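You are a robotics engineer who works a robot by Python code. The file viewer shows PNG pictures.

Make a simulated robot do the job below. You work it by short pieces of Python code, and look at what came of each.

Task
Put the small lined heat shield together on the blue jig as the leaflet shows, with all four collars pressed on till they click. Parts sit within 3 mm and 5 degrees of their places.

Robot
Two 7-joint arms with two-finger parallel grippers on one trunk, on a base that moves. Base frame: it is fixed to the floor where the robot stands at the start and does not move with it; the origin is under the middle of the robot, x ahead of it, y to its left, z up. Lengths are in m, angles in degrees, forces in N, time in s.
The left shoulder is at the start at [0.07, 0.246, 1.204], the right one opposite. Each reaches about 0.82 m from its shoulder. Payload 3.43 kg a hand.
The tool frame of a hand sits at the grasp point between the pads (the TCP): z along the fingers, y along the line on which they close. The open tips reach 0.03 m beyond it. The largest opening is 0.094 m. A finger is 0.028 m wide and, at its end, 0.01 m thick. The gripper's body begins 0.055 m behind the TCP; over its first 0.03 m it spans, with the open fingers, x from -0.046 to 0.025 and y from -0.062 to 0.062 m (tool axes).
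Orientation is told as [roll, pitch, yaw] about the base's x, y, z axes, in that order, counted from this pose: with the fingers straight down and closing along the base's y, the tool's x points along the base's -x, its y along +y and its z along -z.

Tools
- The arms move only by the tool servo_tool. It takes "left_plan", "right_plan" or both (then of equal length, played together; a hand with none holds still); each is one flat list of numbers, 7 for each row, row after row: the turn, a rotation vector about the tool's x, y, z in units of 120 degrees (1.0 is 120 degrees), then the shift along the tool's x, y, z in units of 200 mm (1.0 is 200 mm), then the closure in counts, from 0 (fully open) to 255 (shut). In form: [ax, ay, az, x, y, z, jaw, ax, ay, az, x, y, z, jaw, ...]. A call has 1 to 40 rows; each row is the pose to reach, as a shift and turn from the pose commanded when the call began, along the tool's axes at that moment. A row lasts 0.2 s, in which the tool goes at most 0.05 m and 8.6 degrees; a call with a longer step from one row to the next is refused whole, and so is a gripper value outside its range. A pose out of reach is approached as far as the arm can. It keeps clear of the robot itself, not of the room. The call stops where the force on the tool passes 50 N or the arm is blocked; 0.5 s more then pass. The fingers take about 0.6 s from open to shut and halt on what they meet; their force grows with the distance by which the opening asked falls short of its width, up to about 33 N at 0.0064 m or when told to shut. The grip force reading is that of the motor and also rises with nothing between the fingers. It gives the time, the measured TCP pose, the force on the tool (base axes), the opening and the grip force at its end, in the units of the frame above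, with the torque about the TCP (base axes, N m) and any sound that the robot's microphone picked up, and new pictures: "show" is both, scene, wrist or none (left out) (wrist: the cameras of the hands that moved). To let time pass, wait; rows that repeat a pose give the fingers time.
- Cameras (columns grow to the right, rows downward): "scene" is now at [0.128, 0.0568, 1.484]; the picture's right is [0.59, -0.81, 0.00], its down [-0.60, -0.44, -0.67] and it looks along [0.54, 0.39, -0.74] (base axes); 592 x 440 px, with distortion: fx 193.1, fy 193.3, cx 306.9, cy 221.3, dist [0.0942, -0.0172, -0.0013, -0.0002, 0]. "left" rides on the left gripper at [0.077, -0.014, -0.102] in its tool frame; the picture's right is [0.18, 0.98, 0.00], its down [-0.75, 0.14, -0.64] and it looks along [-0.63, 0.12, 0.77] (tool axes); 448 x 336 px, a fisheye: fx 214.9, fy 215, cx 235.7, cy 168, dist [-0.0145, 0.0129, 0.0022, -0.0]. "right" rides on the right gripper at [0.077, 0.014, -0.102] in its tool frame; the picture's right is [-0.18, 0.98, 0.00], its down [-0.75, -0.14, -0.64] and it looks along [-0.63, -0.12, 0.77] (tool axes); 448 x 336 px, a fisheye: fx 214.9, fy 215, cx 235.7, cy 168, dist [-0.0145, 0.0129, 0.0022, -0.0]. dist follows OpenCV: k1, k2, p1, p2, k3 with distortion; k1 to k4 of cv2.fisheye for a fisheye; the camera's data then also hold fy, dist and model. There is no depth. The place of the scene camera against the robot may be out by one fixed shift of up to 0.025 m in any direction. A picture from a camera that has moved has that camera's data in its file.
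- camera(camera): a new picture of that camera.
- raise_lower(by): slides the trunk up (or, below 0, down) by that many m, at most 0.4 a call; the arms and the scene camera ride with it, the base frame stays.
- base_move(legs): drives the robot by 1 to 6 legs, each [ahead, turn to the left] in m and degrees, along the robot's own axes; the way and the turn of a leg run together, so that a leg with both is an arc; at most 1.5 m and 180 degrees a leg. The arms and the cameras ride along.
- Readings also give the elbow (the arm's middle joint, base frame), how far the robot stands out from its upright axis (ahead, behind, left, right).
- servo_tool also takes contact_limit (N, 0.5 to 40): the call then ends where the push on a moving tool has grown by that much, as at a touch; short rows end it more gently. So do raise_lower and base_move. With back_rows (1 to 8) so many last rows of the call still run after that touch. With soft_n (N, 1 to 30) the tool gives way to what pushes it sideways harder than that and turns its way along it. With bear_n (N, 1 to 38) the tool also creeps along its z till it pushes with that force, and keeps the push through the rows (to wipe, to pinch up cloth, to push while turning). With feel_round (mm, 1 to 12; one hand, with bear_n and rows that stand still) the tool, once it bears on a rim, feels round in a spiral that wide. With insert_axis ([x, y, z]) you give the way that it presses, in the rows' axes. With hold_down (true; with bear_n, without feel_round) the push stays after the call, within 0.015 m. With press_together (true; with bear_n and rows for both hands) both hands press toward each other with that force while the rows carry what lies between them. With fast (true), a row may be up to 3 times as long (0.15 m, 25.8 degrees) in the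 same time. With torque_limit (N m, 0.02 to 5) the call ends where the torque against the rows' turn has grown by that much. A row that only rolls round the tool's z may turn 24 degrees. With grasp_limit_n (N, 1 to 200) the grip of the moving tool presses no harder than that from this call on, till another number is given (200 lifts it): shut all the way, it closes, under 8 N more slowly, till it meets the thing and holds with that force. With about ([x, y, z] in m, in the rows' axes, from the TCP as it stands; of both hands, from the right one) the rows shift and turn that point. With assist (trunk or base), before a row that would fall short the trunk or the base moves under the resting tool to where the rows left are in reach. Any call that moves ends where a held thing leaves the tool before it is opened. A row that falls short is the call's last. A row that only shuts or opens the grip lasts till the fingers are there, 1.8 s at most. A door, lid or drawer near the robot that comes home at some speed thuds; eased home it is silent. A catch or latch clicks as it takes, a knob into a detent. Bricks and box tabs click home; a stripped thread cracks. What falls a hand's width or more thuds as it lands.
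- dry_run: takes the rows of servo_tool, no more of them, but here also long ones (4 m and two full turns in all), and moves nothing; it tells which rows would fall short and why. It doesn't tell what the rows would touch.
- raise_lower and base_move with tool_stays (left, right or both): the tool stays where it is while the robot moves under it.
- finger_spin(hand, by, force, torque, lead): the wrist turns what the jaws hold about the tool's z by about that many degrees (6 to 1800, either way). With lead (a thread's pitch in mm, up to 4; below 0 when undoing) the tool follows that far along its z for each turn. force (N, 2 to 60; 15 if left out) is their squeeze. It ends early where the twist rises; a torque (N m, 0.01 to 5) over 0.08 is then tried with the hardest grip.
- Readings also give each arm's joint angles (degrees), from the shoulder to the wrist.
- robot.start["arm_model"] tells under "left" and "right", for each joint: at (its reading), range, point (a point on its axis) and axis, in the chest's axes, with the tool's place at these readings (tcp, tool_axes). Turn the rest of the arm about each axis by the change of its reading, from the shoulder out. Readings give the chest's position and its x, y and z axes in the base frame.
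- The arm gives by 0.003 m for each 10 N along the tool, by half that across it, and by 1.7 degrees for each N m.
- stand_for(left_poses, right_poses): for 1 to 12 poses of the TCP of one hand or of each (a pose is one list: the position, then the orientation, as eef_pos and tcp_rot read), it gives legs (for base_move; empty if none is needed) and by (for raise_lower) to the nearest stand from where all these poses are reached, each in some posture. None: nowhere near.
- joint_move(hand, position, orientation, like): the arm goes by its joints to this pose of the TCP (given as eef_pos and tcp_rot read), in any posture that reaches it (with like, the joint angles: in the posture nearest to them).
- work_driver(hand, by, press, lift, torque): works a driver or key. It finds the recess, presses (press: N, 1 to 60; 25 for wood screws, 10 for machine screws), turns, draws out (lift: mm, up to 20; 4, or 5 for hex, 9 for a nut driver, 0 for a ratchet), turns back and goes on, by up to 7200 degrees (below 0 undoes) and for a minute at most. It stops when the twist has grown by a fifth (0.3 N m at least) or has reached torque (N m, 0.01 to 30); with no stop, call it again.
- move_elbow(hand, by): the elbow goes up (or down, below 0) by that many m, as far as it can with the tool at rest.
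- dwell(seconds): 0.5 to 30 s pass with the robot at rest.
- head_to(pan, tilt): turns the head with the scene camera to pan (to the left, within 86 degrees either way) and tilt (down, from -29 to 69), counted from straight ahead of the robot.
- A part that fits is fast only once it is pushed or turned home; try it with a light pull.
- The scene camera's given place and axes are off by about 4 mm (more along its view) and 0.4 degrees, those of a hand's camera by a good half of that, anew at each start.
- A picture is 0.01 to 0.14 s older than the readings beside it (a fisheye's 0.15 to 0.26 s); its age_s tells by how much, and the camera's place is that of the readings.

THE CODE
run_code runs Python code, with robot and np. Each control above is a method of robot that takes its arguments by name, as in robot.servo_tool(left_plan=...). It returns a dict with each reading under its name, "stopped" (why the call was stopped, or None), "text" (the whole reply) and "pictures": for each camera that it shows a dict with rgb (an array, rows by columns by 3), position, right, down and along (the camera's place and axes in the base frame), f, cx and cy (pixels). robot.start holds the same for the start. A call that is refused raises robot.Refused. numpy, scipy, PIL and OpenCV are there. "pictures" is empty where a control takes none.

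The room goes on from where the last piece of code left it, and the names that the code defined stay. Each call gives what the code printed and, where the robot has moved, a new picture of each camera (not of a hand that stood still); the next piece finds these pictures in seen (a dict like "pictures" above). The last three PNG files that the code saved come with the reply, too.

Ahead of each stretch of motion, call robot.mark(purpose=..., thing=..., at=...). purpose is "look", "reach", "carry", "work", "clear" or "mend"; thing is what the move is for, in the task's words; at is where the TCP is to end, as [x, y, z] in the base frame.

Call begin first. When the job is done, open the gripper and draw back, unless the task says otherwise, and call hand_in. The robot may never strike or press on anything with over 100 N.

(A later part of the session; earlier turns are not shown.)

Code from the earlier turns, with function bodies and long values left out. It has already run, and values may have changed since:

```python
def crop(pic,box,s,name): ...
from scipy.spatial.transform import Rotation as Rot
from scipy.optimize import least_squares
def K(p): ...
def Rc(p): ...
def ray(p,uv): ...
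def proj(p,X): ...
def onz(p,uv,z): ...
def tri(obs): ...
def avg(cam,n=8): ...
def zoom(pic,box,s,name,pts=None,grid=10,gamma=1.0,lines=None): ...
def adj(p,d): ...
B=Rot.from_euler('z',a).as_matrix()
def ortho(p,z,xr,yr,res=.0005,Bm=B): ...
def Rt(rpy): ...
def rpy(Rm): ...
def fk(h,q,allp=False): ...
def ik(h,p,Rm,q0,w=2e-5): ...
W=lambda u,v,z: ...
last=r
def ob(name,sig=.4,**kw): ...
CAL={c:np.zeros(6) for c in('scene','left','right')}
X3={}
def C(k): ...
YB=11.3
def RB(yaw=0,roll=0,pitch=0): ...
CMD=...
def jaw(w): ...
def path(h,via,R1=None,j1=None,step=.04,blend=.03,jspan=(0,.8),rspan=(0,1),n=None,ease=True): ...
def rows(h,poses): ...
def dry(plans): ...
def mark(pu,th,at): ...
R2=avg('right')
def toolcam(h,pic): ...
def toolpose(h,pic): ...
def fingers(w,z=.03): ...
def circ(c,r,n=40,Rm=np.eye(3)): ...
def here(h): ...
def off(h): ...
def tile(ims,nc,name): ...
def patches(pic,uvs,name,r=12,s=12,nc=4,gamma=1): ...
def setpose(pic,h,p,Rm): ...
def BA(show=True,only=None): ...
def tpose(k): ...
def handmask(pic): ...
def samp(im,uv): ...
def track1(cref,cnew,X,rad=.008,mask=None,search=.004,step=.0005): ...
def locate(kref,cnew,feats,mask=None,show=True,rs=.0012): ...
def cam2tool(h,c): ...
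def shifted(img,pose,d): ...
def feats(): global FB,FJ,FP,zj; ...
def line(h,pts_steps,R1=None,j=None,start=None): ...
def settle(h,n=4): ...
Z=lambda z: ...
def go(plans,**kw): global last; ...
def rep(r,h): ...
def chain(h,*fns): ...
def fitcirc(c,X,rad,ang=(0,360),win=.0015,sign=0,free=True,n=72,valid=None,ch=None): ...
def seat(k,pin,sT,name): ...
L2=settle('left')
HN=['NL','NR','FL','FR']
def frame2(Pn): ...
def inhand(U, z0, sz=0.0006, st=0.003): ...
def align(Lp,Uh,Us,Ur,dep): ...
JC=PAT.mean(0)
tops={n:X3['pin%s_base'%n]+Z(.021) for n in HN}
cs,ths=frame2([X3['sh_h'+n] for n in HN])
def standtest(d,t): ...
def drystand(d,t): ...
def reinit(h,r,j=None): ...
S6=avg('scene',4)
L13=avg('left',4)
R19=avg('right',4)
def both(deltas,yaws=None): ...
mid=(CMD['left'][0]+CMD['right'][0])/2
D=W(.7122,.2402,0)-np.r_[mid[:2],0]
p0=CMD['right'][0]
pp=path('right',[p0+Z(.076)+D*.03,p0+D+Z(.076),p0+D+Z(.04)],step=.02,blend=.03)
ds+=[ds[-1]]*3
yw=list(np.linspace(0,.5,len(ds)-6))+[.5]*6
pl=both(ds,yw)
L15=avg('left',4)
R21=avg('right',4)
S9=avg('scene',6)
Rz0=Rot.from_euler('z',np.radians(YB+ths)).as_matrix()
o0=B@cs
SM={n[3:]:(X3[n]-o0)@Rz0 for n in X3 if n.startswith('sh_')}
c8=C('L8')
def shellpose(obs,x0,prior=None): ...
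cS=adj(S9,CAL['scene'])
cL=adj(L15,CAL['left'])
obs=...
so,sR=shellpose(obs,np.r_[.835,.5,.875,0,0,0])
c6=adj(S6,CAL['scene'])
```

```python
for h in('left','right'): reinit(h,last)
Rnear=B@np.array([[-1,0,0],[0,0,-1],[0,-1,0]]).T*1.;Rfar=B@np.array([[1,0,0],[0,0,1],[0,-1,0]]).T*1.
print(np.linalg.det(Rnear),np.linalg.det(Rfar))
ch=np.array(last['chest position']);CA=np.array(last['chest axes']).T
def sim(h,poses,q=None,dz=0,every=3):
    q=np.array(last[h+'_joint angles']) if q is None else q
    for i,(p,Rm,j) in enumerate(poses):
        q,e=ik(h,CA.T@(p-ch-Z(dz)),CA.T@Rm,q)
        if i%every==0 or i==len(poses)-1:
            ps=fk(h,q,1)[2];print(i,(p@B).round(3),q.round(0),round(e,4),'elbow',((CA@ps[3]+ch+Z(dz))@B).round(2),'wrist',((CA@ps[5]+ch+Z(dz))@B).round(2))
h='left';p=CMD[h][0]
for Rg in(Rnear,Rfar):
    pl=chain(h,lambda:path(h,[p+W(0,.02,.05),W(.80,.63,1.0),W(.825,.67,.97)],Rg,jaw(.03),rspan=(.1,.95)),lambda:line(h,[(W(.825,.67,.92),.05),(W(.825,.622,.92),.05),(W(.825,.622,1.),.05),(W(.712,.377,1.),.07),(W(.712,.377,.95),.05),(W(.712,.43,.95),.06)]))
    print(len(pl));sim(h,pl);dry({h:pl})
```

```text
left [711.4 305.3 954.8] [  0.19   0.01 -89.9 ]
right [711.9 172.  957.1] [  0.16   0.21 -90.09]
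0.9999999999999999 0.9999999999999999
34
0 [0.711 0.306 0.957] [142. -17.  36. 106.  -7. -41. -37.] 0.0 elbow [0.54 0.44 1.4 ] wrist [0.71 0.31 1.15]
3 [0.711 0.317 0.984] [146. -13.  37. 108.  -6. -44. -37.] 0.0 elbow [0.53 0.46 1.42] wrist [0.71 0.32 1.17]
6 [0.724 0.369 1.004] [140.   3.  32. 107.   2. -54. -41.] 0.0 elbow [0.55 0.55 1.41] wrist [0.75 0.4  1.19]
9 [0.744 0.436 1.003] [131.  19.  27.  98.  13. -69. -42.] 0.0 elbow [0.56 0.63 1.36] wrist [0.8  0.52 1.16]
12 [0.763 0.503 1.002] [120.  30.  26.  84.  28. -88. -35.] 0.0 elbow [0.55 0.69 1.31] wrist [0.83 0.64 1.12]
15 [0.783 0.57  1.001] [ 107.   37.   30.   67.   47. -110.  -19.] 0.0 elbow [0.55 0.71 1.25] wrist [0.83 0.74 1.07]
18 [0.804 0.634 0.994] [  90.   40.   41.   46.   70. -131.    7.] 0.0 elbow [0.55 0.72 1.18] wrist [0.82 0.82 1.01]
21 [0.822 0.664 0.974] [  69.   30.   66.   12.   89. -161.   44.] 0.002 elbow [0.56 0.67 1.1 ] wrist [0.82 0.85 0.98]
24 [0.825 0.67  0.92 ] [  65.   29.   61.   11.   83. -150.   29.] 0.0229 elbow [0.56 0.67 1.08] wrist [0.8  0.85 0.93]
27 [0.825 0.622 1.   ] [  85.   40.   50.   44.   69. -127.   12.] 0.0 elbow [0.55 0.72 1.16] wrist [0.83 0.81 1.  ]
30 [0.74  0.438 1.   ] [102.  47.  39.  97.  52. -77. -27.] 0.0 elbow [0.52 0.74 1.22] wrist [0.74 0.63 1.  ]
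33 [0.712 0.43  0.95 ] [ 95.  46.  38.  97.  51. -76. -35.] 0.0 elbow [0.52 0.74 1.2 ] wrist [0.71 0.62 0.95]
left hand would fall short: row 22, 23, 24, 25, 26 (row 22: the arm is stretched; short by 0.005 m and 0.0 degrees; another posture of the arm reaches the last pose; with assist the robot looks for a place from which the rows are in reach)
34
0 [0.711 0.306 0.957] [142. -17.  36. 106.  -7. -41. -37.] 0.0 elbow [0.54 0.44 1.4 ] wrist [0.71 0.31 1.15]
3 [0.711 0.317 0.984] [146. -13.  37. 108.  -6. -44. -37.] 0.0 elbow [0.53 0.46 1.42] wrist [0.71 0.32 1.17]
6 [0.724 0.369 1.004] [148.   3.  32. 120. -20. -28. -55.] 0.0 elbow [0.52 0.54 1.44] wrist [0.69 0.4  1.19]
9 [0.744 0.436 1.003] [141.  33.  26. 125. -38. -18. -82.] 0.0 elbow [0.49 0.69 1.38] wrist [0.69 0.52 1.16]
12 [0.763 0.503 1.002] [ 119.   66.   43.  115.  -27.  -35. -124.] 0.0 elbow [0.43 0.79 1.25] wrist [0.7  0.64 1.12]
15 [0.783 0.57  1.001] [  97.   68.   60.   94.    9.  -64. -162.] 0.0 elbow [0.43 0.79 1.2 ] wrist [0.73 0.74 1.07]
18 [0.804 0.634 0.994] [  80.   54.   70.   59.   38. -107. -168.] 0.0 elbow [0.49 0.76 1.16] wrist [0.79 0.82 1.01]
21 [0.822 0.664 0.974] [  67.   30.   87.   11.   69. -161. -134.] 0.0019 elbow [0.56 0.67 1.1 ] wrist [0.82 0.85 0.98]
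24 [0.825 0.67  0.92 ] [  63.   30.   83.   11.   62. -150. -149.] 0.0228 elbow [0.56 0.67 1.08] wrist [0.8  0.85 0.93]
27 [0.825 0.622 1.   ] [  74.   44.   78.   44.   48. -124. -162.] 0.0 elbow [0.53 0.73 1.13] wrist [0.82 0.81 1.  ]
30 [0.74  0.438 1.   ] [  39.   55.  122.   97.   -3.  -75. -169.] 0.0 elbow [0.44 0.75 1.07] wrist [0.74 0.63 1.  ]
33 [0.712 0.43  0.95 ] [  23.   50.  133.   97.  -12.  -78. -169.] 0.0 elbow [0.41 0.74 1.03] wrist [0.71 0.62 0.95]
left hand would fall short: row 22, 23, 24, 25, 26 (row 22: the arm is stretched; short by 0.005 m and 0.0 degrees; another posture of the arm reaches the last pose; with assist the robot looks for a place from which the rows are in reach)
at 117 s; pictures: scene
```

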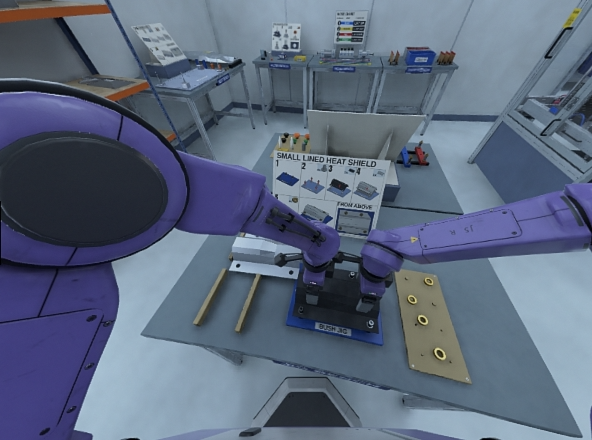

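```python
for pos,y in(((.66,.01,1.03),0),((.67,.0,1.02),10),((.68,.0,1.02),15)):
    q=adj(setpose(R2,'right',W(*pos),RB(y)),CAL['right']);print(pos,y,{n:proj(q,tops[n]+Z(.008)).round().tolist() for n in HN})
T15=Rot.from_euler('z',15,degrees=True).as_matrix();axp=np.r_[ch[:2],0]
pre=lambda p:axp+T15@(p-axp)
pL_,pR_=CMD['left'][0],CMD['right'][0]
pl={'left':path('left',[pL_+W(0,.03,.05),pre(W(.825,.665,.985))],T15@Rnear,jaw(.026),rspan=(.1,1))}
pl['right']=path('right',[pR_+W(0,-.04,.03),pre(W(.67,0,1.02))],T15@RB(10),jaw(.04),rspan=(.2,1),n=len(pl['left']),jspan=(.4,1))
sim('right',pl['right'],every=6);sim('left',pl['left'],every=6)
t=robot.dry_run(**{h+'_plan':rows(h,ps) for h,ps in pl.items()})['text'];print(t)
if t.startswith('every row'):
    mark('mend','silver shell',W(.825,.665,.985))
    r=go(pl)
    if not r['stopped']:
        r=robot.base_move(legs=[[0,-15]]);print(r['stopped'],r['robot x, y, heading'])
        r=robot.dwell(seconds=.5);last=r
        for h in('left','right'): reinit(h,r);rep(r,h)
        L16=avg('left',4);R22=avg('right',6);S10=avg('scene',6)
```

```text
(0.66, 0.01, 1.03) 0 {'NL': [457.0, 73.0], 'NR': [354.0, 68.0], 'FL': [426.0, 148.0], 'FR': [373.0, 156.0]}
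(0.67, 0.0, 1.02) 10 {'NL': [457.0, 105.0], 'NR': [366.0, 84.0], 'FL': [416.0, 172.0], 'FR': [367.0, 173.0]}
(0.68, 0.0, 1.02) 15 {'NL': [453.0, 116.0], 'NR': [368.0, 86.0], 'FL': [408.0, 179.0], 'FR': [360.0, 176.0]}
0 [0.712 0.172 0.957] [133.  35.  36. 130.  89.  59. -22.] 0.0 elbow [ 0.65 -0.09  1.35] wrist [0.71 0.17 1.15]
6 [0.712 0.155 0.97 ] [137.  38.  34. 132.  89.  61. -29.] 0.0 elbow [ 0.64 -0.11  1.36] wrist [0.71 0.15 1.16]
12 [0.714 0.13  0.991] [143.  44.  30. 134.  91.  65. -84.] 0.0 elbow [ 0.61 -0.13  1.36] wrist [0.71 0.13 1.18]
18 [0.722 0.107 1.012] [ 150.   48.   27.  134.   92.   70. -139.] 0.0 elbow [ 0.59 -0.16  1.36] wrist [0.72 0.11 1.2 ]
23 [0.725 0.1   1.02 ] [ 152.   50.   26.  134.   92.   72. -158.] 0.0 elbow [ 0.58 -0.16  1.36] wrist [0.72 0.1  1.21]
0 [0.711 0.307 0.957] [142. -17.  36. 106.  -7. -41. -37.] 0.0 elbow [0.54 0.44 1.4 ] wrist [0.71 0.31 1.15]
6 [0.71  0.394 1.002] [143.   7.  29. 113.  -1. -49. -43.] 0.0 elbow [0.53 0.57 1.42] wrist [0.73 0.43 1.19]
12 [0.707 0.56  0.995] [133.  43.  15.  99.  20. -78. -44.] 0.0 elbow [0.49 0.73 1.33] wrist [0.75 0.7  1.12]
18 [0.704 0.724 0.988] [ 108.   60.   21.   66.   61. -122.  -12.] 0.0 elbow [0.46 0.78 1.22] wrist [0.69 0.91 1.02]
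23 [0.702 0.782 0.985] [  92.   61.   32.   51.   81. -137.   10.] 0.0 elbow [0.45 0.78 1.18] wrist [0.65 0.97 0.98]
every row is in reach
left t 122.1 meas [702.3 783.8 987.2] cmd [702.4 782.1 985. ] rot [-90.    0.2  15. ] F [0.1 0.5 0.4] T [-0.01  0.    0.03] open 0.0276 0.0 q [90.8, 61.4, 32.9, 49.8, 81.6, -137.8, 10.9] chest z 1.2029 stop 
    {'the left upper arm leant on something, up to 22 N': '', 'stops so far': 1}
right t 122.1 meas [ 725.5   99.  1019.8] cmd [ 724.8   99.6 1020. ] rot [-0.1 -0.1 24.8] F [-0.5  0.8  0.6] T [0.   0.01 0.01] open 0.0415 0.0 q [151.6, 50.0, 25.6, 133.6, 91.4, 71.2, -157.7] chest z 1.2029 stop 
    {'the left upper arm leant on something, up to 22 N': '', 'stops so far': 1}
None [0.2602, 0.3135, 6.1]
left [826.5 666.  986.6] [-90.05   0.18  -0.07]
left t 124.1 meas [826.  665.4 986.5] cmd [826.5 666.  986.6] rot [-90.    0.2   0. ] F [-0.6  0.9  0. ] T [-0.06 -0.03 -0.03] open 0.0276 0.0 q [90.7, 61.4, 33.1, 49.7, 81.7, -137.9, 11.1] chest z 1.2042 stop 
    {'left_mean force': [-0.14, -0.2, 0.25], 'right_mean force': [0.33, 0.0, 0.26], 'stops so far': 1}
right [ 668.     0.  1019.9] [ 0.01 -0.07  9.72]
right t 124.1 meas [ 668.1   -0.1 1020.2] cmd [ 668.     0.  1019.9] rot [ 0.  -0.1  9.7] F [-0.4  0.2  0.2] T [0. 0. 0.] open 0.0415 0.1 q [151.6, 50.0, 25.6, 133.6, 91.4, 71.3, -157.8] chest z 1.2042 stop 
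    {'left_mean force': [-0.14, -0.2, 0.25], 'right_mean force': [0.33, 0.0, 0.26], 'stops so far': 1}
at 124 s; pictures: scene, right, left
```

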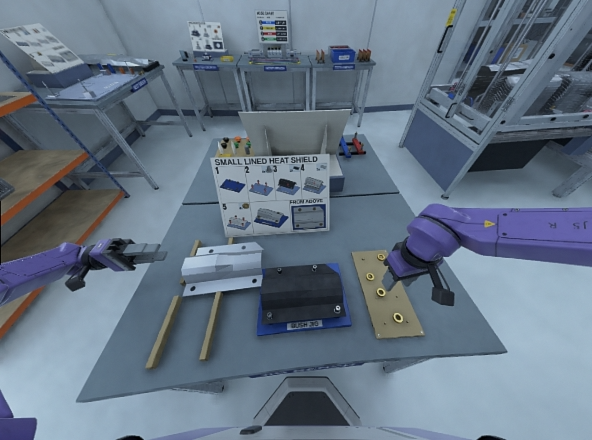

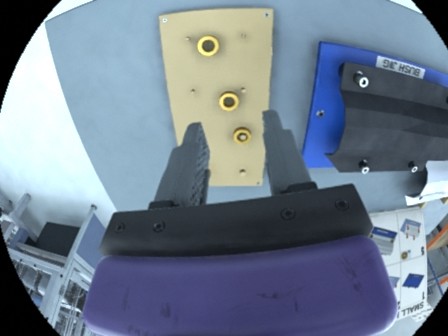

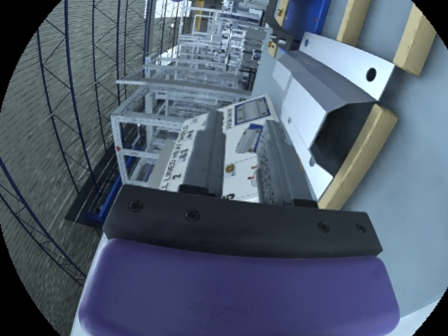

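```python
cS=adj(S10,CAL['scene']);cL=adj(L16,CAL['left']);cR=adj(R22,CAL['right'])
Pm=[so+sR@SM[n] for n in SM]
zoom(L16,(255,15,410,215),6,'a.png',pts=[proj(cL,X) for X in Pm])
zoom(S10,(170,232,360,345),7,'b.png',pts=[proj(cS,X) for X in Pm+list(tops.values())])
zoom(R22,(300,35,448,215),6,'c.png',pts=[proj(cR,X) for X in Pm+list(tops.values())+[X3['screwR']]])
```

```text
at 124 s; pictures: a.png, b.png, c.png
```

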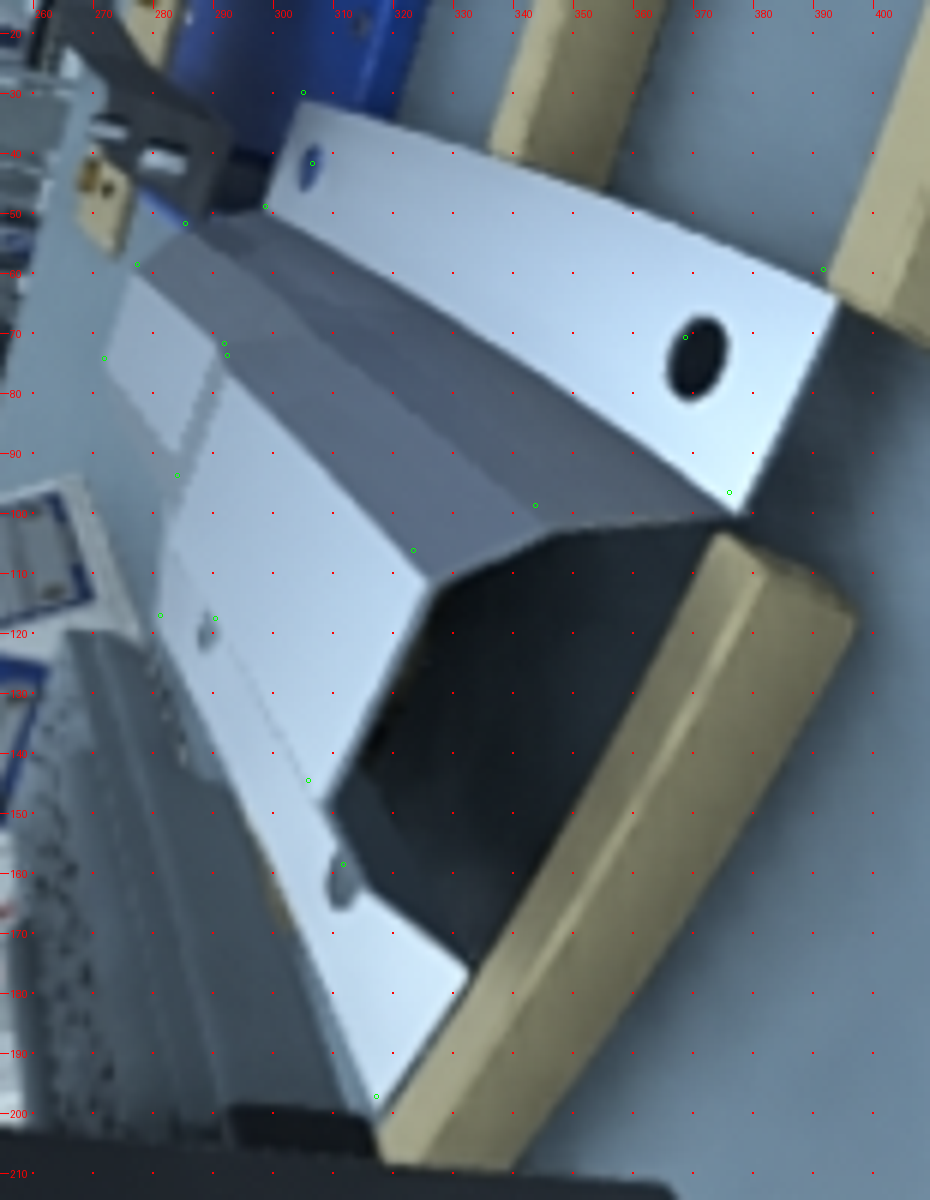

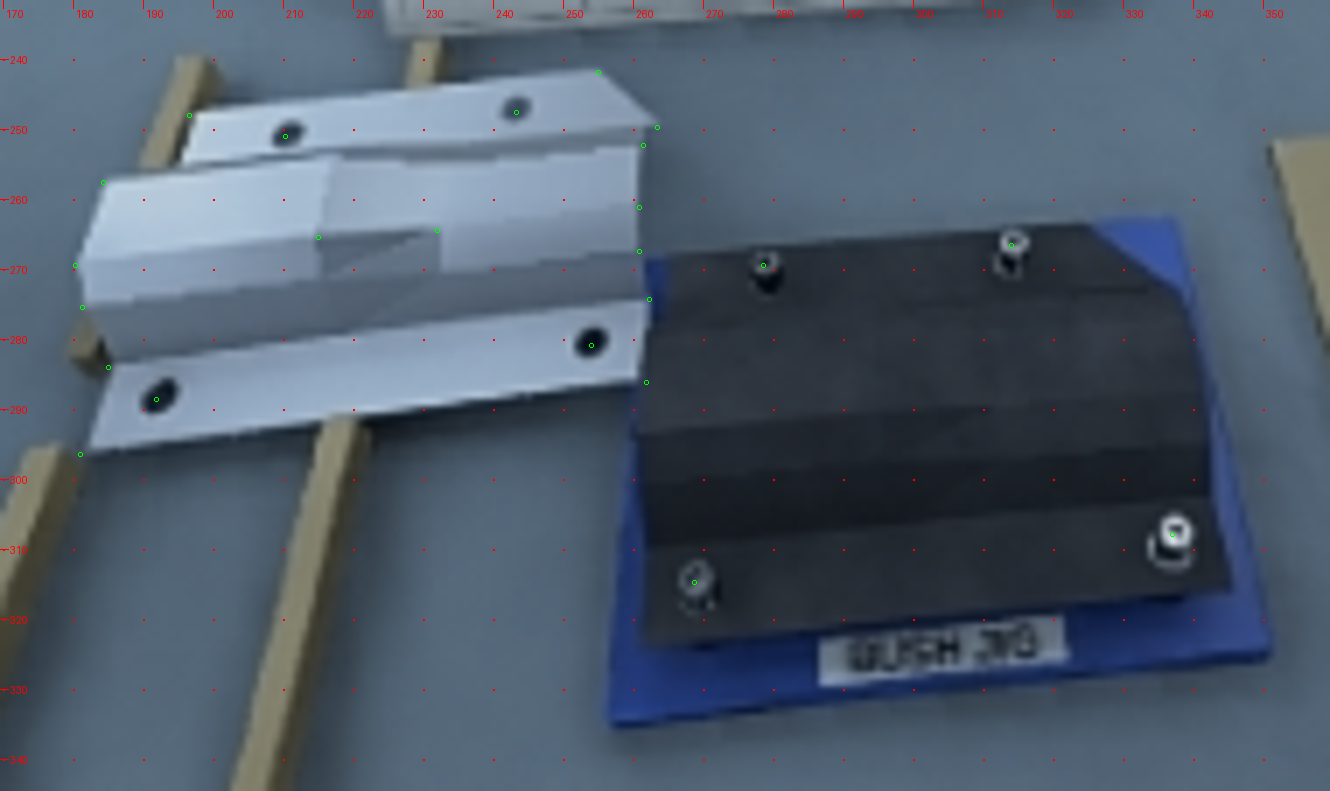

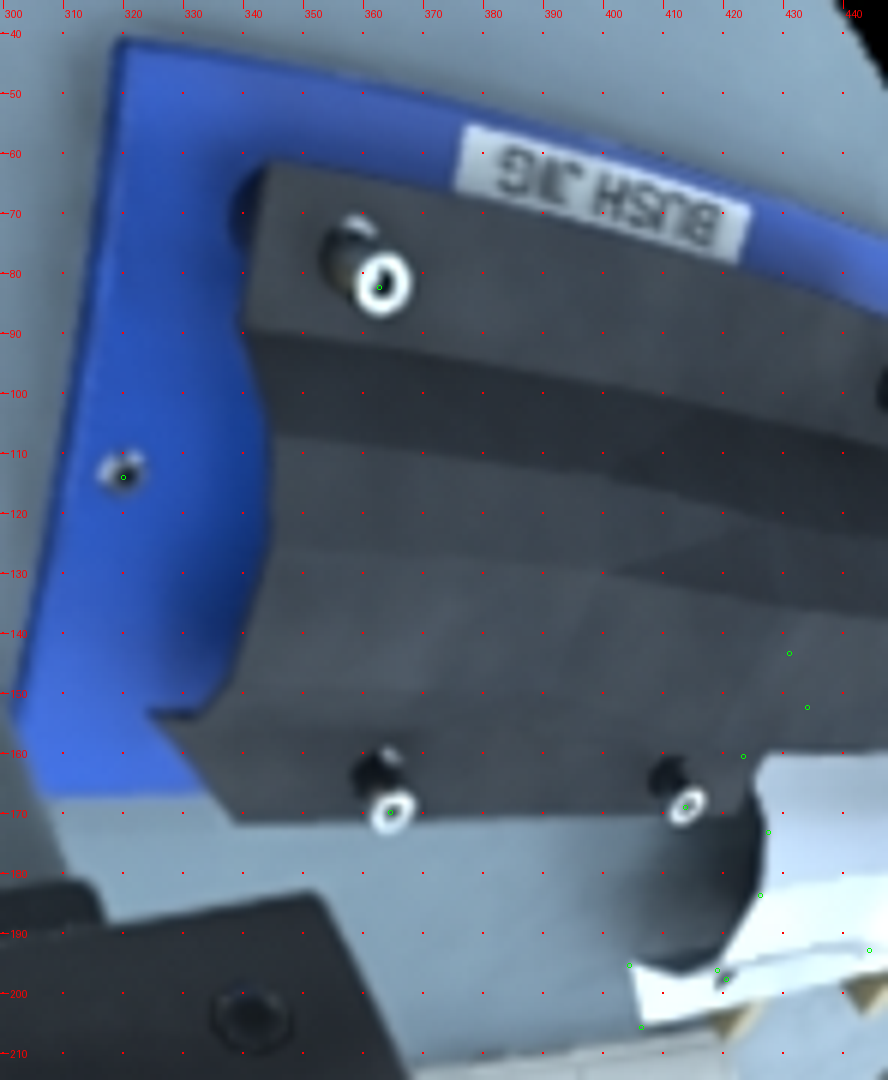

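```python
for n,X in {'cNL':(-86.2,114,0),'cFL':(86.2,114,0),'cNR':(-86.2,-126.3,0),'cFR':(86.2,-92,0),'fL':(-47.7,114,0),'fR':(-47.7,-126.3,0),'gL':(47.7,114,0),'farR':(48.5,-126,0),'1L':(-34,114,32),'2L':(-20.3,114,47.6),'3L':(20.3,114,47.6),'1R':(-33.6,-126.3,23.4),'2R':(-16.3,-126.3,34.1),'3R':(16.3,-126.3,34.1),'2a':(-20.3,13.8,47.6)}.items(): SM[n]=np.array(X)/1000
def shellpose(cams,obs,x0,fixed=(),prior=None):
    ks=list(cams)
    def pose(x): return B@x[:3],B@Rot.from_euler('xyz',x[3:6]).as_matrix()
    def cam(x,k): i=6+6*ks.index(k);return adj(cams[k],x[i:i+6])
    def f(x):
        o,Rm=pose(x);cc={k:cam(x,k) for k in ks}
        e=[(proj(cc[k],o+Rm@SM[n])-u)/s for k,n,u,s in obs]+[(proj(cc[k],X)-u)/s for k,X,u,s in fixed]
        return np.concatenate(e+([prior(x)] if prior else [])+[x[6:]/np.tile([.0012]*3+[.0015]*3,len(ks))])
    r=least_squares(f,np.r_[x0,np.zeros(6*len(ks))],x_scale=.001,loss='soft_l1',f_scale=2);sd=np.sqrt(np.diag(np.linalg.inv(r.jac.T@r.jac)))
    print('shell',(r.x[:3]*1000).round(1),np.degrees(r.x[3:6]).round(2),'sd',(sd[:3]*1000).round(1),np.degrees(sd[3:6]).round(2),'res',r.fun[:-6*len(ks)].round(1));return pose(r.x)+({k:cam(r.x,k) for k in ks},)
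oS=dict(hNL=(192.2,288),hNR=(254,280.3),hFL=(210.6,250.5),hFR=(243.2,247),cNL=(182,296.4),cNR=(260.6,285.7),cFL=(197.6,247.5),cFR=(254.6,241.2))
oL={'hNL':(370.6,74.4),'hNR':(306.2,42.6),'cNL':(394.4,64.5),'cNR':(304.6,31),'fL':(377.7,100.4),'fR':(298.2,49.8),'2L':(325.8,111.6),'3L':(307.7,148.6),'gL':(333,176.5),'1L':(346,103.2),'cFL':(317.5,202)}
obs=[('S',n,u,.3) for n,u in oS.items()]+[('L',n,u,.4 if n[0]=='h' else .7) for n,u in oL.items()]+[('R','cFR',(406.6,205.5),.6),('R','farR',(404.3,194.4),.7)]
FIXS=[('S',tops[n],u,.3) for n,u in dict(NL=(268.6,314),NR=(337.5,307.2),FL=(278.5,269),FR=(314.3,266)).items()]
FIXR=[('R',tops[n],u,.3) for n,u in dict(NR=(363.2,81.7),FR=(364.9,169.8),FL=(414.1,168.8)).items()]+[('R',X3['screwR'],(320.4,113.7),.3)]
so,sR,cc=shellpose({'S':cS,'L':cL,'R':cR},obs,np.r_[.83,.492,.875,0,0,0],FIXS+FIXR)
for n in('cNL','cFL','cNR','cFR','2L','3L'):print(n,((so+sR@SM[n])@B*1000).round(1))
tp,tR=cam2tool('left',cc['L']);print(tp@B*1000,rpy(B.T@tR))
```

```text
shell [828.6 493.7 873.3] [-3.24 -2.74  0.15] sd [0.7 0.7 1. ] [0.18 0.26 0.14] res [ 0.7  0.5 -0.9  0.  -0.2  0.6  0.1  0.4 -1.5 -1.5  2.2 -0.4 -0.6 -0.1  0.9  0.2 -0.2  0.   0.1  0.4  0.4 -0.2  0.3 -0.1 -0.5  0.3  0.3 -0.4  0.3
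  0.1 -0.1  0.8  0.2  0.4  0.5 -0.3 -0.3 -2.8  0.2 -0.   0.6  1.7  1.   0.2 -1.3  0.3  0.6 -0.1 -0.7  0.3 -0.2  0.4 -0.  -0.6 -0.1  0.  -0.  -0.1]
cNL [742.5 607.3 862.7]
cFL [914.7 607.7 871. ]
cNR [742.5 367.3 876.3]
cFR [914.7 402.  882.6]
2L [806.  610.1 913.4]
3L [846.6 610.2 915.3]
[826.33428359 666.46484349 984.55366692] [-90.06136931   0.17997998  -0.15983993]
at 124 s; pictures: none, as the robot has not moved
```

```python
h='left';E=so+sR@np.array([0,.114,.0476]);print(E@B*1000)
tg=W((E@B)[0],(E@B)[1]+.040,.9232);p=CMD[h][0]+tg-tp
pl={h:path(h,[p+W(0,.002,.025),p],Rnear,jaw(.027),step=.014,blend=.015)}
t=robot.dry_run(left_plan=rows(h,pl[h]))['text'];print(t)
if t.startswith('every'):
    mark('reach','silver shell',tg-W(0,.024,0))
    r=go(pl)
    L17=settle(h);cL=adj(L17,CAL[h])
    patches(L17,{n:proj(cL,so+sR@SM[n]) for n in('hNL','hNR','cNL','cNR','fL','fR')},'a.png',r=14,s=12,nc=3)
    zoom(L17,(195,70,325,170),8,'b.png',pts=[proj(cL,so+sR@SM[n]) for n in('2L','3L','1L','fL','gL')])
```

```text
[826.32298973 610.17036111 914.33751075]
every row is in reach
left t 126.0 meas [825.2 650.3 926.6] cmd [826.5 649.7 925.2] rot [-90.    0.2   0. ] F [-0.2 -0.3  0.2] T [ 0.01 -0.    0.  ] open 0.0276 0.1 q [75.8, 54.3, 38.1, 40.2, 88.6, -141.0, 8.6] chest z 1.2047 stop 
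    {'stops so far': 1}
  settled [825.2 649.9 925.7] eef [825.2 650.2 926.3] F [-0.   0.1  0.1]
at 126 s; pictures: scene, left, a.png, b.png
```

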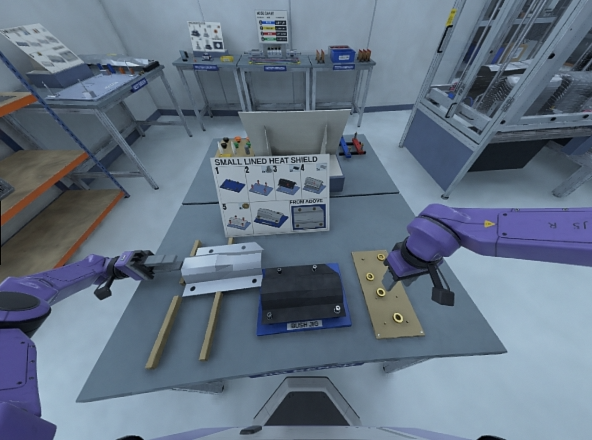

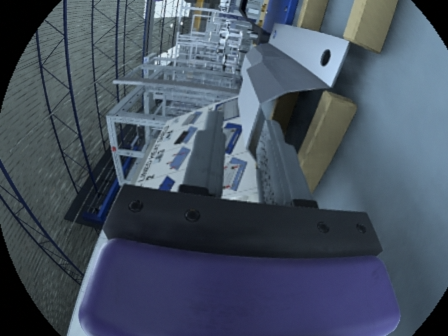

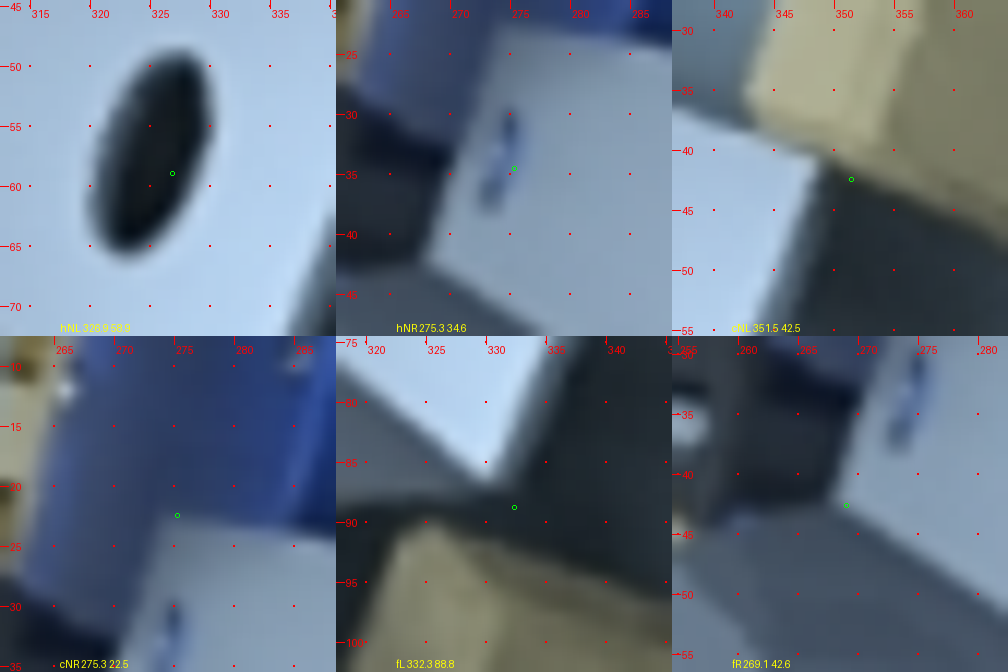

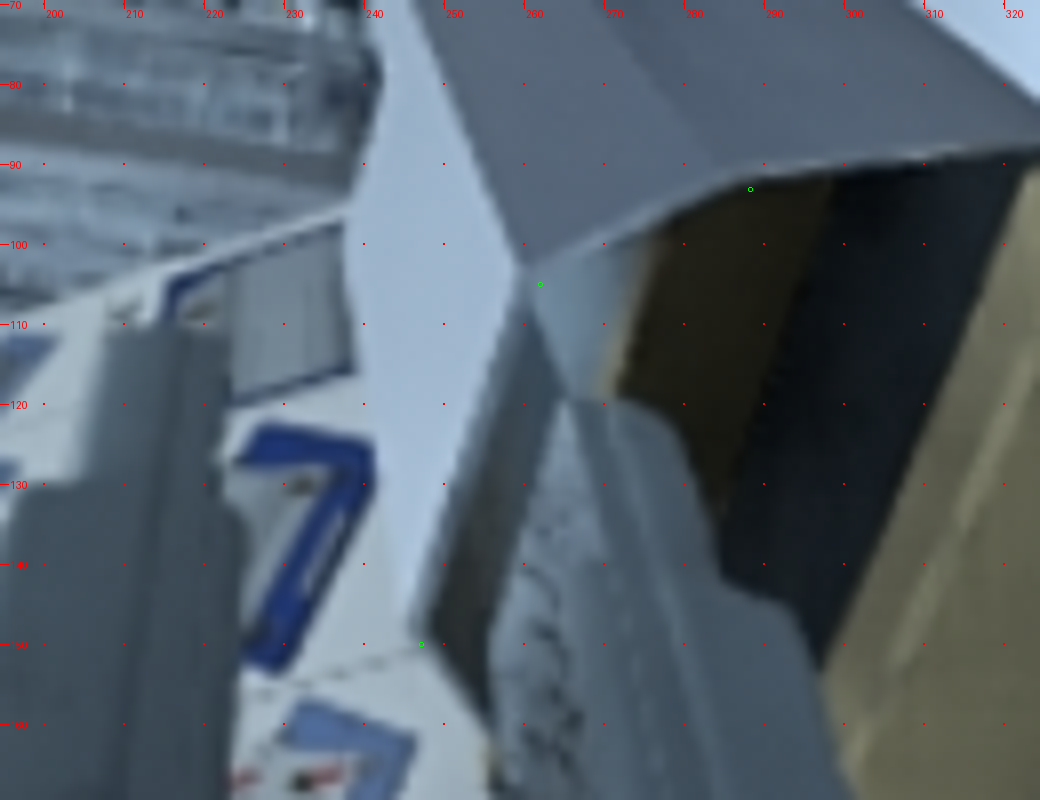

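```python
oL2={'hNL':(325,57.4),'hNR':(274.4,33.8),'cNL':(348.7,40.6),'cNR':(274,22.3),'fL':(330,87),'fR':(267.7,42.3),'2L':(259.8,102.6),'3L':(245.6,149),'1L':(286,90.6)}
so,sR,cc=shellpose({'S':cS,'L':adj(L16,CAL['left']),'R':cR,'M':cL},obs+[('M',n,u,.4 if n[0]=='h' else .7) for n,u in oL2.items()],np.r_[.83,.492,.875,0,0,0],FIXS+FIXR)
tp,tR=cam2tool('left',cc['M']);print(tp@B*1000,rpy(B.T@tR))
for n in('2L','3L'):print(n,((so+sR@SM[n])@B*1000).round(1),(tR.T@(so+sR@SM[n]-tp)*1000).round(1))
tcl=toolcam('left',L2);print(proj(tcl,[[.0135,.0138,.03],[-.0135,.0138,.03],[.0135,-.0138,.03]]))
```

```text
shell [828.2 493.3 874. ] [-3.22 -2.7   0.18] sd [0.6 0.6 0.8] [0.13 0.21 0.11] res [ 0.7  0.6 -0.6 -0.  -0.2  0.6  0.2  0.4 -1.6 -1.4  2.5 -0.4 -0.7 -0.1  1.   0.1 -0.3 -0.1  0.1  0.5  0.3 -0.4  0.3 -0.  -0.5  0.2  0.3 -0.4  0.2
  0.1 -0.1  0.9  0.3  0.4  0.5 -0.4 -0.2 -2.8  0.3  0.2  0.7  1.9 -0.3 -0.3 -0.3  0.4  0.6 -0.1  0.3 -0.5  0.3 -0.2  0.6 -0.3  0.2  0.9 -0.4 -1.
  0.1  1.   0.9  0.3 -1.4  0.3  0.5 -0.1 -0.8  0.4 -0.2  0.4 -0.1 -0.6 -0.1 -0.  -0.  -0.1]
[825.43854572 650.61768248 924.88000868] [-90.00253593   0.14464114  -0.08728907]
2L [805.6 609.7 914.1] [19.7 10.8 41. ]
3L [846.2 609.8 916.1] [-20.8   8.8  40.8]
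[[263.57481912 118.36030998]
 [254.44426957 149.69913156]
 [223.7638256  111.46052406]]
at 126 s; pictures: none, as the robot has not moved
```

```python
h='left';p0=CMD[h][0].copy();p=p0+W(.0005,-.0252,-.001);Rm=CMD[h][1]
mark('reach','silver shell',p)
r=go({h:line(h,[(p0+W(.0005,-.004,-.001),.005),(p,.0045)])},contact_limit=4)
if not r['stopped']:
    r=go({h:[[p,Rm,jaw(w)] for w in(.022,.017,.0125)]+[[p,Rm,255],[p,Rm,255],[p,Rm,255]]})
    L18=avg(h,4);S11=avg('scene',4)
    zoom(L18,(195,10,365,200),6,'a.png');zoom(S11,(140,225,290,310),8,'b.png')
```

```text
left t 128.4 meas [826.7 624.2 923.6] cmd [827.  624.5 924.2] rot [-90.    0.2   0. ] F [-0.2  0.   0.6] T [ 0.01 -0.03  0.03] open 0.0276 0.0 q [81.3, 54.5, 32.9, 48.4, 83.0, -131.9, -0.5] chest z 1.2047 stop 
    {'stops so far': 1}
left t 130.1 meas [825.8 625.  923.5] cmd [827.  624.5 924.2] rot [-89.9  -0.1   0.3] F [1.5 0.8 0.9] T [-0.   -0.11  0.11] open 0.0012 32.4 q [81.1, 54.5, 33.0, 48.2, 83.2, -131.7, -0.9] chest z 1.2047 stop 
    {'left_mean force': [0.42, 0.15, 0.13], 'right_mean force': [-0.1, -0.06, 0.06], 'stops so far': 1}
at 130 s; pictures: scene, left, a.png, b.png
```

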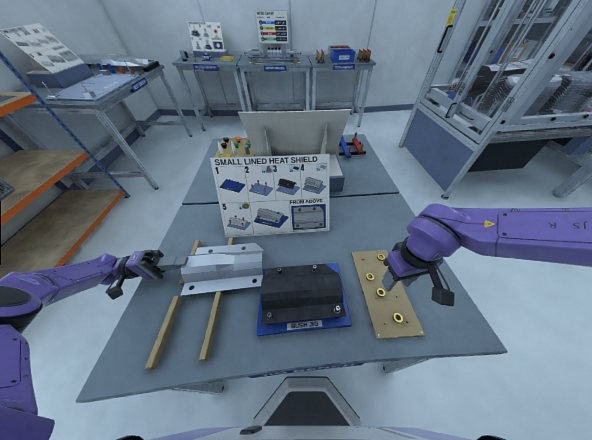

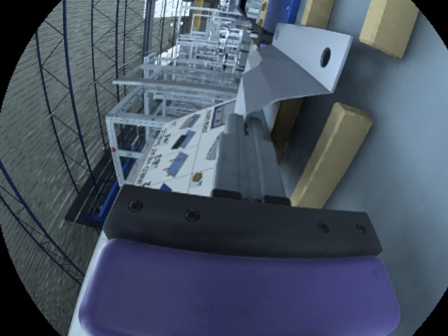

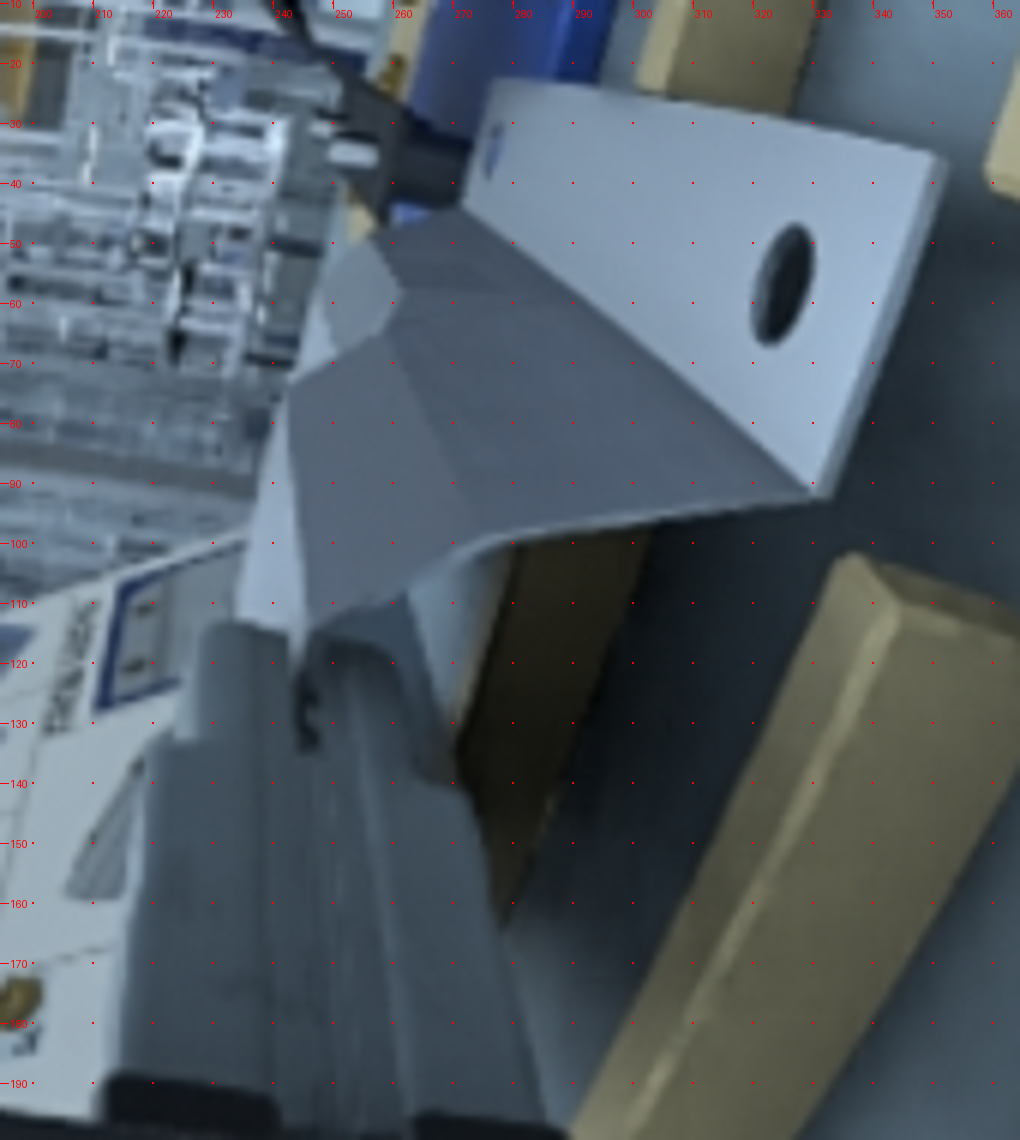

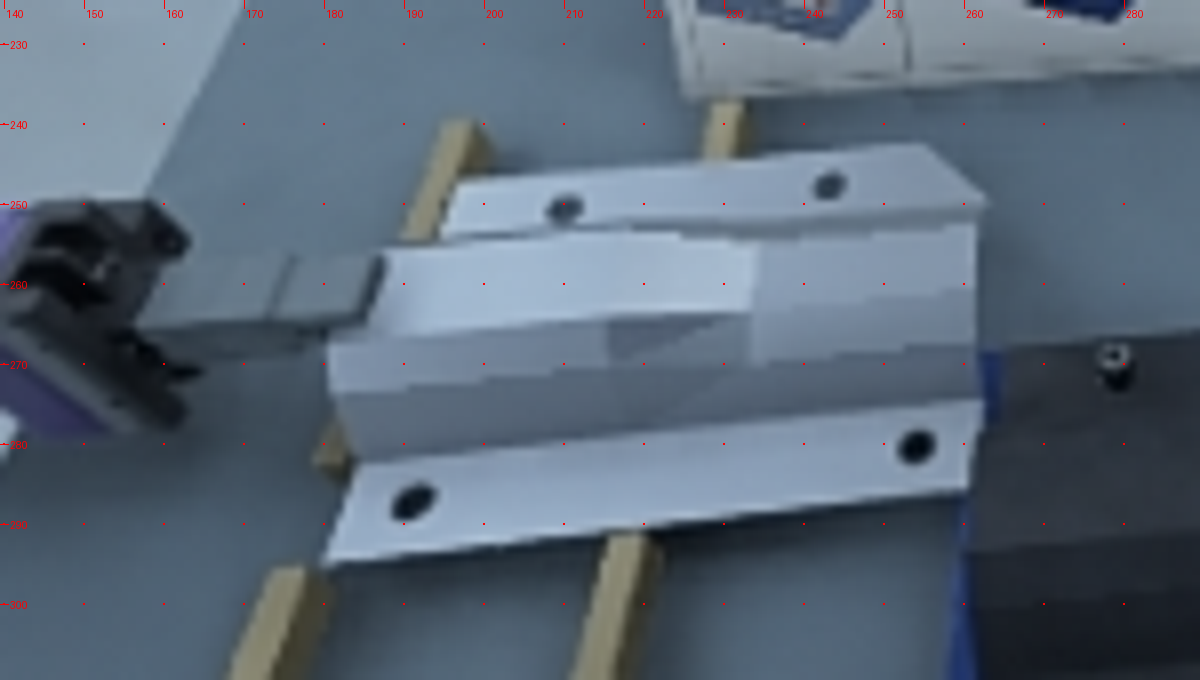

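```python
h='left';p0=CMD[h][0].copy()
mark('carry','silver shell',W(.7122,.375,.952))
r=go({h:path(h,[p0+W(.001,.002,.022)],step=.006)})
L19=settle(h);S12=avg('scene',6);R23=avg('right',4)
U1={'hNL':(325,57),'hNR':(276.6,34.6),'cNL':(350,35),'cNR':(276.3,22.5),'fL':(330,91.5),'fR':(271,44)}
patches(L19,U1,'a.png',r=14,s=12,nc=3);zoom(S12,(160,230,290,305),9,'b.png')
```

```text
left t 131.8 meas [828.9 628.7 944.9] cmd [828.  626.5 946.2] rot [-90.   -0.1   0.2] F [ 0.2 -0.5 -0.6] T [ 0.15  0.04 -0.01] open 0.0012 33.5 q [86.7, 56.9, 31.2, 52.2, 80.0, -129.8, -0.3] chest z 1.2047 stop 
    {'stops so far': 1}
  settled [828.8 626.4 944.7] eef [829.  628.7 944.9] F [-0.1 -0.1 -0.9]
at 132 s; pictures: scene, left, a.png, b.png
```

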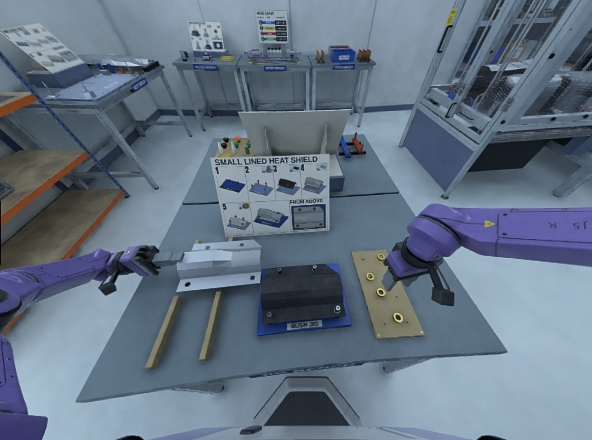

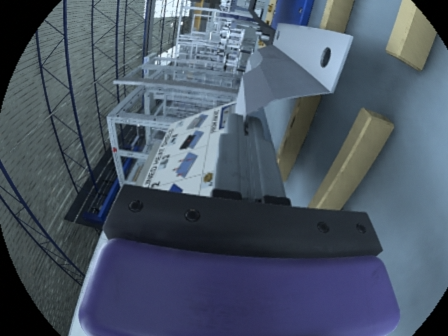

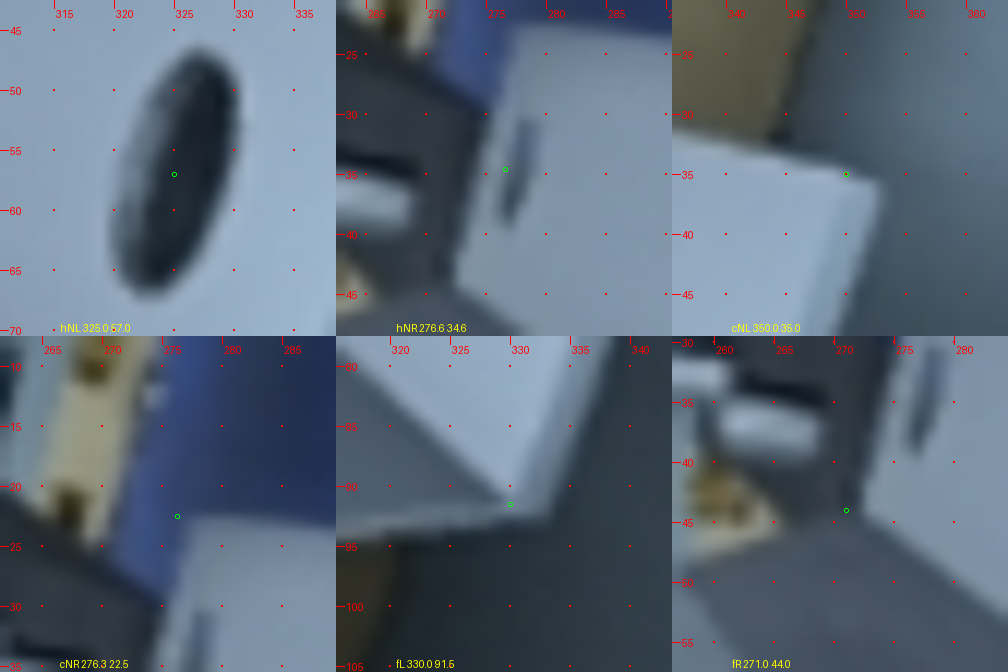

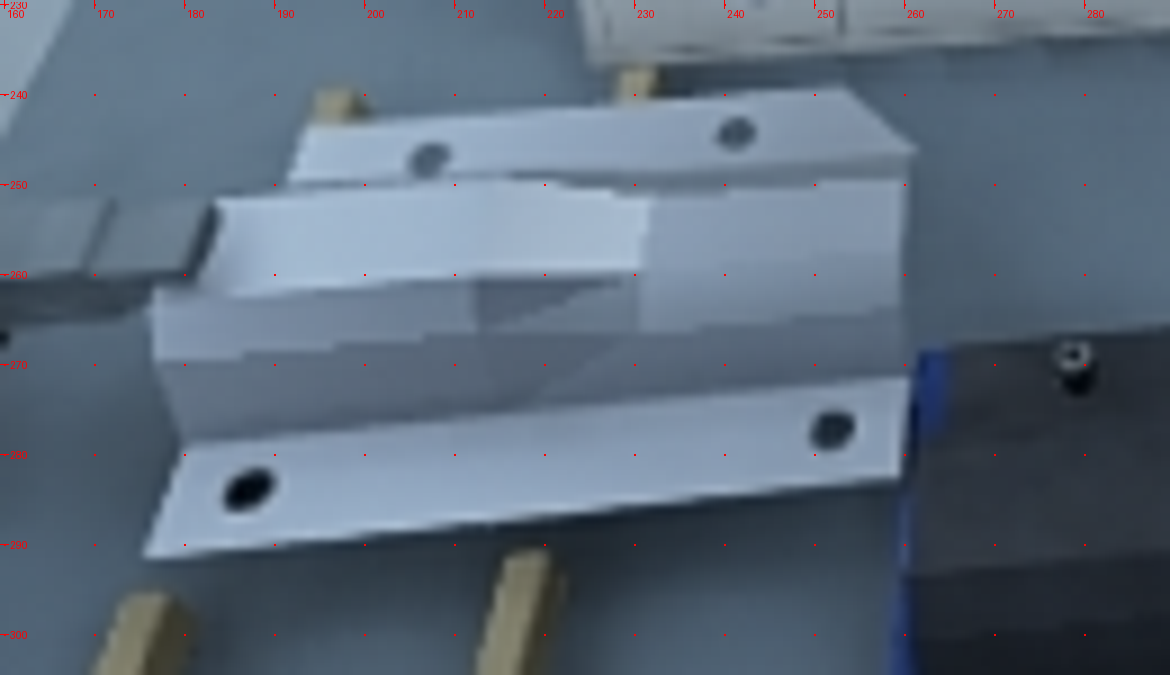

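```python
U1={'hNL':(325.1,56.9),'hNR':(277.7,34.9),'cNL':(350,34.9),'cNR':(277.3,22.3),'fL':(330.2,91.7),'fR':(272.3,44.4),'2L':(245.6,114),'1L':(275.5,99.5)}
oS=dict(hNL=(187.1,283.8),hNR=(252,277.2),hFL=(207.3,247.2),hFR=(241.3,244.2))
so,sR,cc=shellpose({'S':adj(S12,CAL['scene']),'L':adj(L19,CAL['left'])},[('S',n,u,.25) for n,u in oS.items()]+[('L',n,u,.4 if n[0]=='h' else .7) for n,u in U1.items()],np.r_[.83,.495,.897,0,0,0],FIXS)
tp,tR=cam2tool('left',cc['L']);print(tp@B*1000,rpy(B.T@tR))
sin_o,sin_R=tR.T@(so-tp),tR.T@sR;print('edge in tool',(sin_o+sin_R@[0,.114,.0476])*1000)
h='left'
sRg=B@Rot.from_euler('x',.3,degrees=True).as_matrix();sog=JC+Z(.021+.0105)
tRg=sRg@sin_R.T;tpg=sog-tRg@sin_o
Rc_=tRg@tR.T@CMD[h][1];pc=CMD[h][0]+tpg-tp;print(pc@B*1000,rpy(B.T@Rc_))
p0=CMD[h][0]
pl={h:path(h,[np.r_[p0[:2],1.008],np.r_[pc[:2],1.008],pc],Rc_,step=.025,blend=.025)}
t=robot.dry_run(left_plan=rows(h,pl[h]))['text'];print(t,len(pl[h]))
if t.startswith('every'):
    mark('carry','silver shell',tpg-Z(.013))
    r=go(pl)
    L20=settle(h);S13=avg('scene',6);R24=avg('right',6)
    zoom(L20,(255,5,400,115),7,'a.png',pts=list(U1.values()));zoom(S13,(240,250,365,345),9,'b.png');zoom(R24,(315,50,448,190),7,'c.png')
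```

```text
shell [829.7 496.  896.1] [0.61 0.01 0.57] sd [0.8 0.7 1.1] [0.16 0.33 0.14] res [ 0.1  0.4  0.2 -0.4 -0.5 -1.1  0.4  0.4 -0.8 -0.1 -0.   0.1  0.6 -0.6  0.7 -0.1 -0.   0.4  0.  -0.6  0.   0.6  0.6 -0.2  0.9  0.4 -1.3  0.4  0.5
 -0.  -0.8  0.4]
[827.96930083 626.99289013 944.20161618] [-89.95356363   0.02058428   0.01370538]
edge in tool [-0.5769968  -0.68866586 17.54417679]
[711.85446478 376.92518184 967.07383373] [-90.31274309  -0.01080396  -0.56782514]
every row is in reach 20
left t 136.7 meas [712.3 376.3 965.8] cmd [711.9 376.9 967.1] rot [-90.2   0.1  -0.2] F [ 0.1 -0.  -2.1] T [0.16 0.02 0.03] open 0.0012 33.3 q [110.1, 60.2, 20.7, 113.9, 56.6, -67.4, -48.9] chest z 1.2045 stop 
    {'stops so far': 1}
  settled [711.9 376.3 967. ] eef [712.3 376.3 965.6] F [ 0.1  0.1 -0.7]
at 137 s; pictures: scene, left, a.png, b.png, c.png
```

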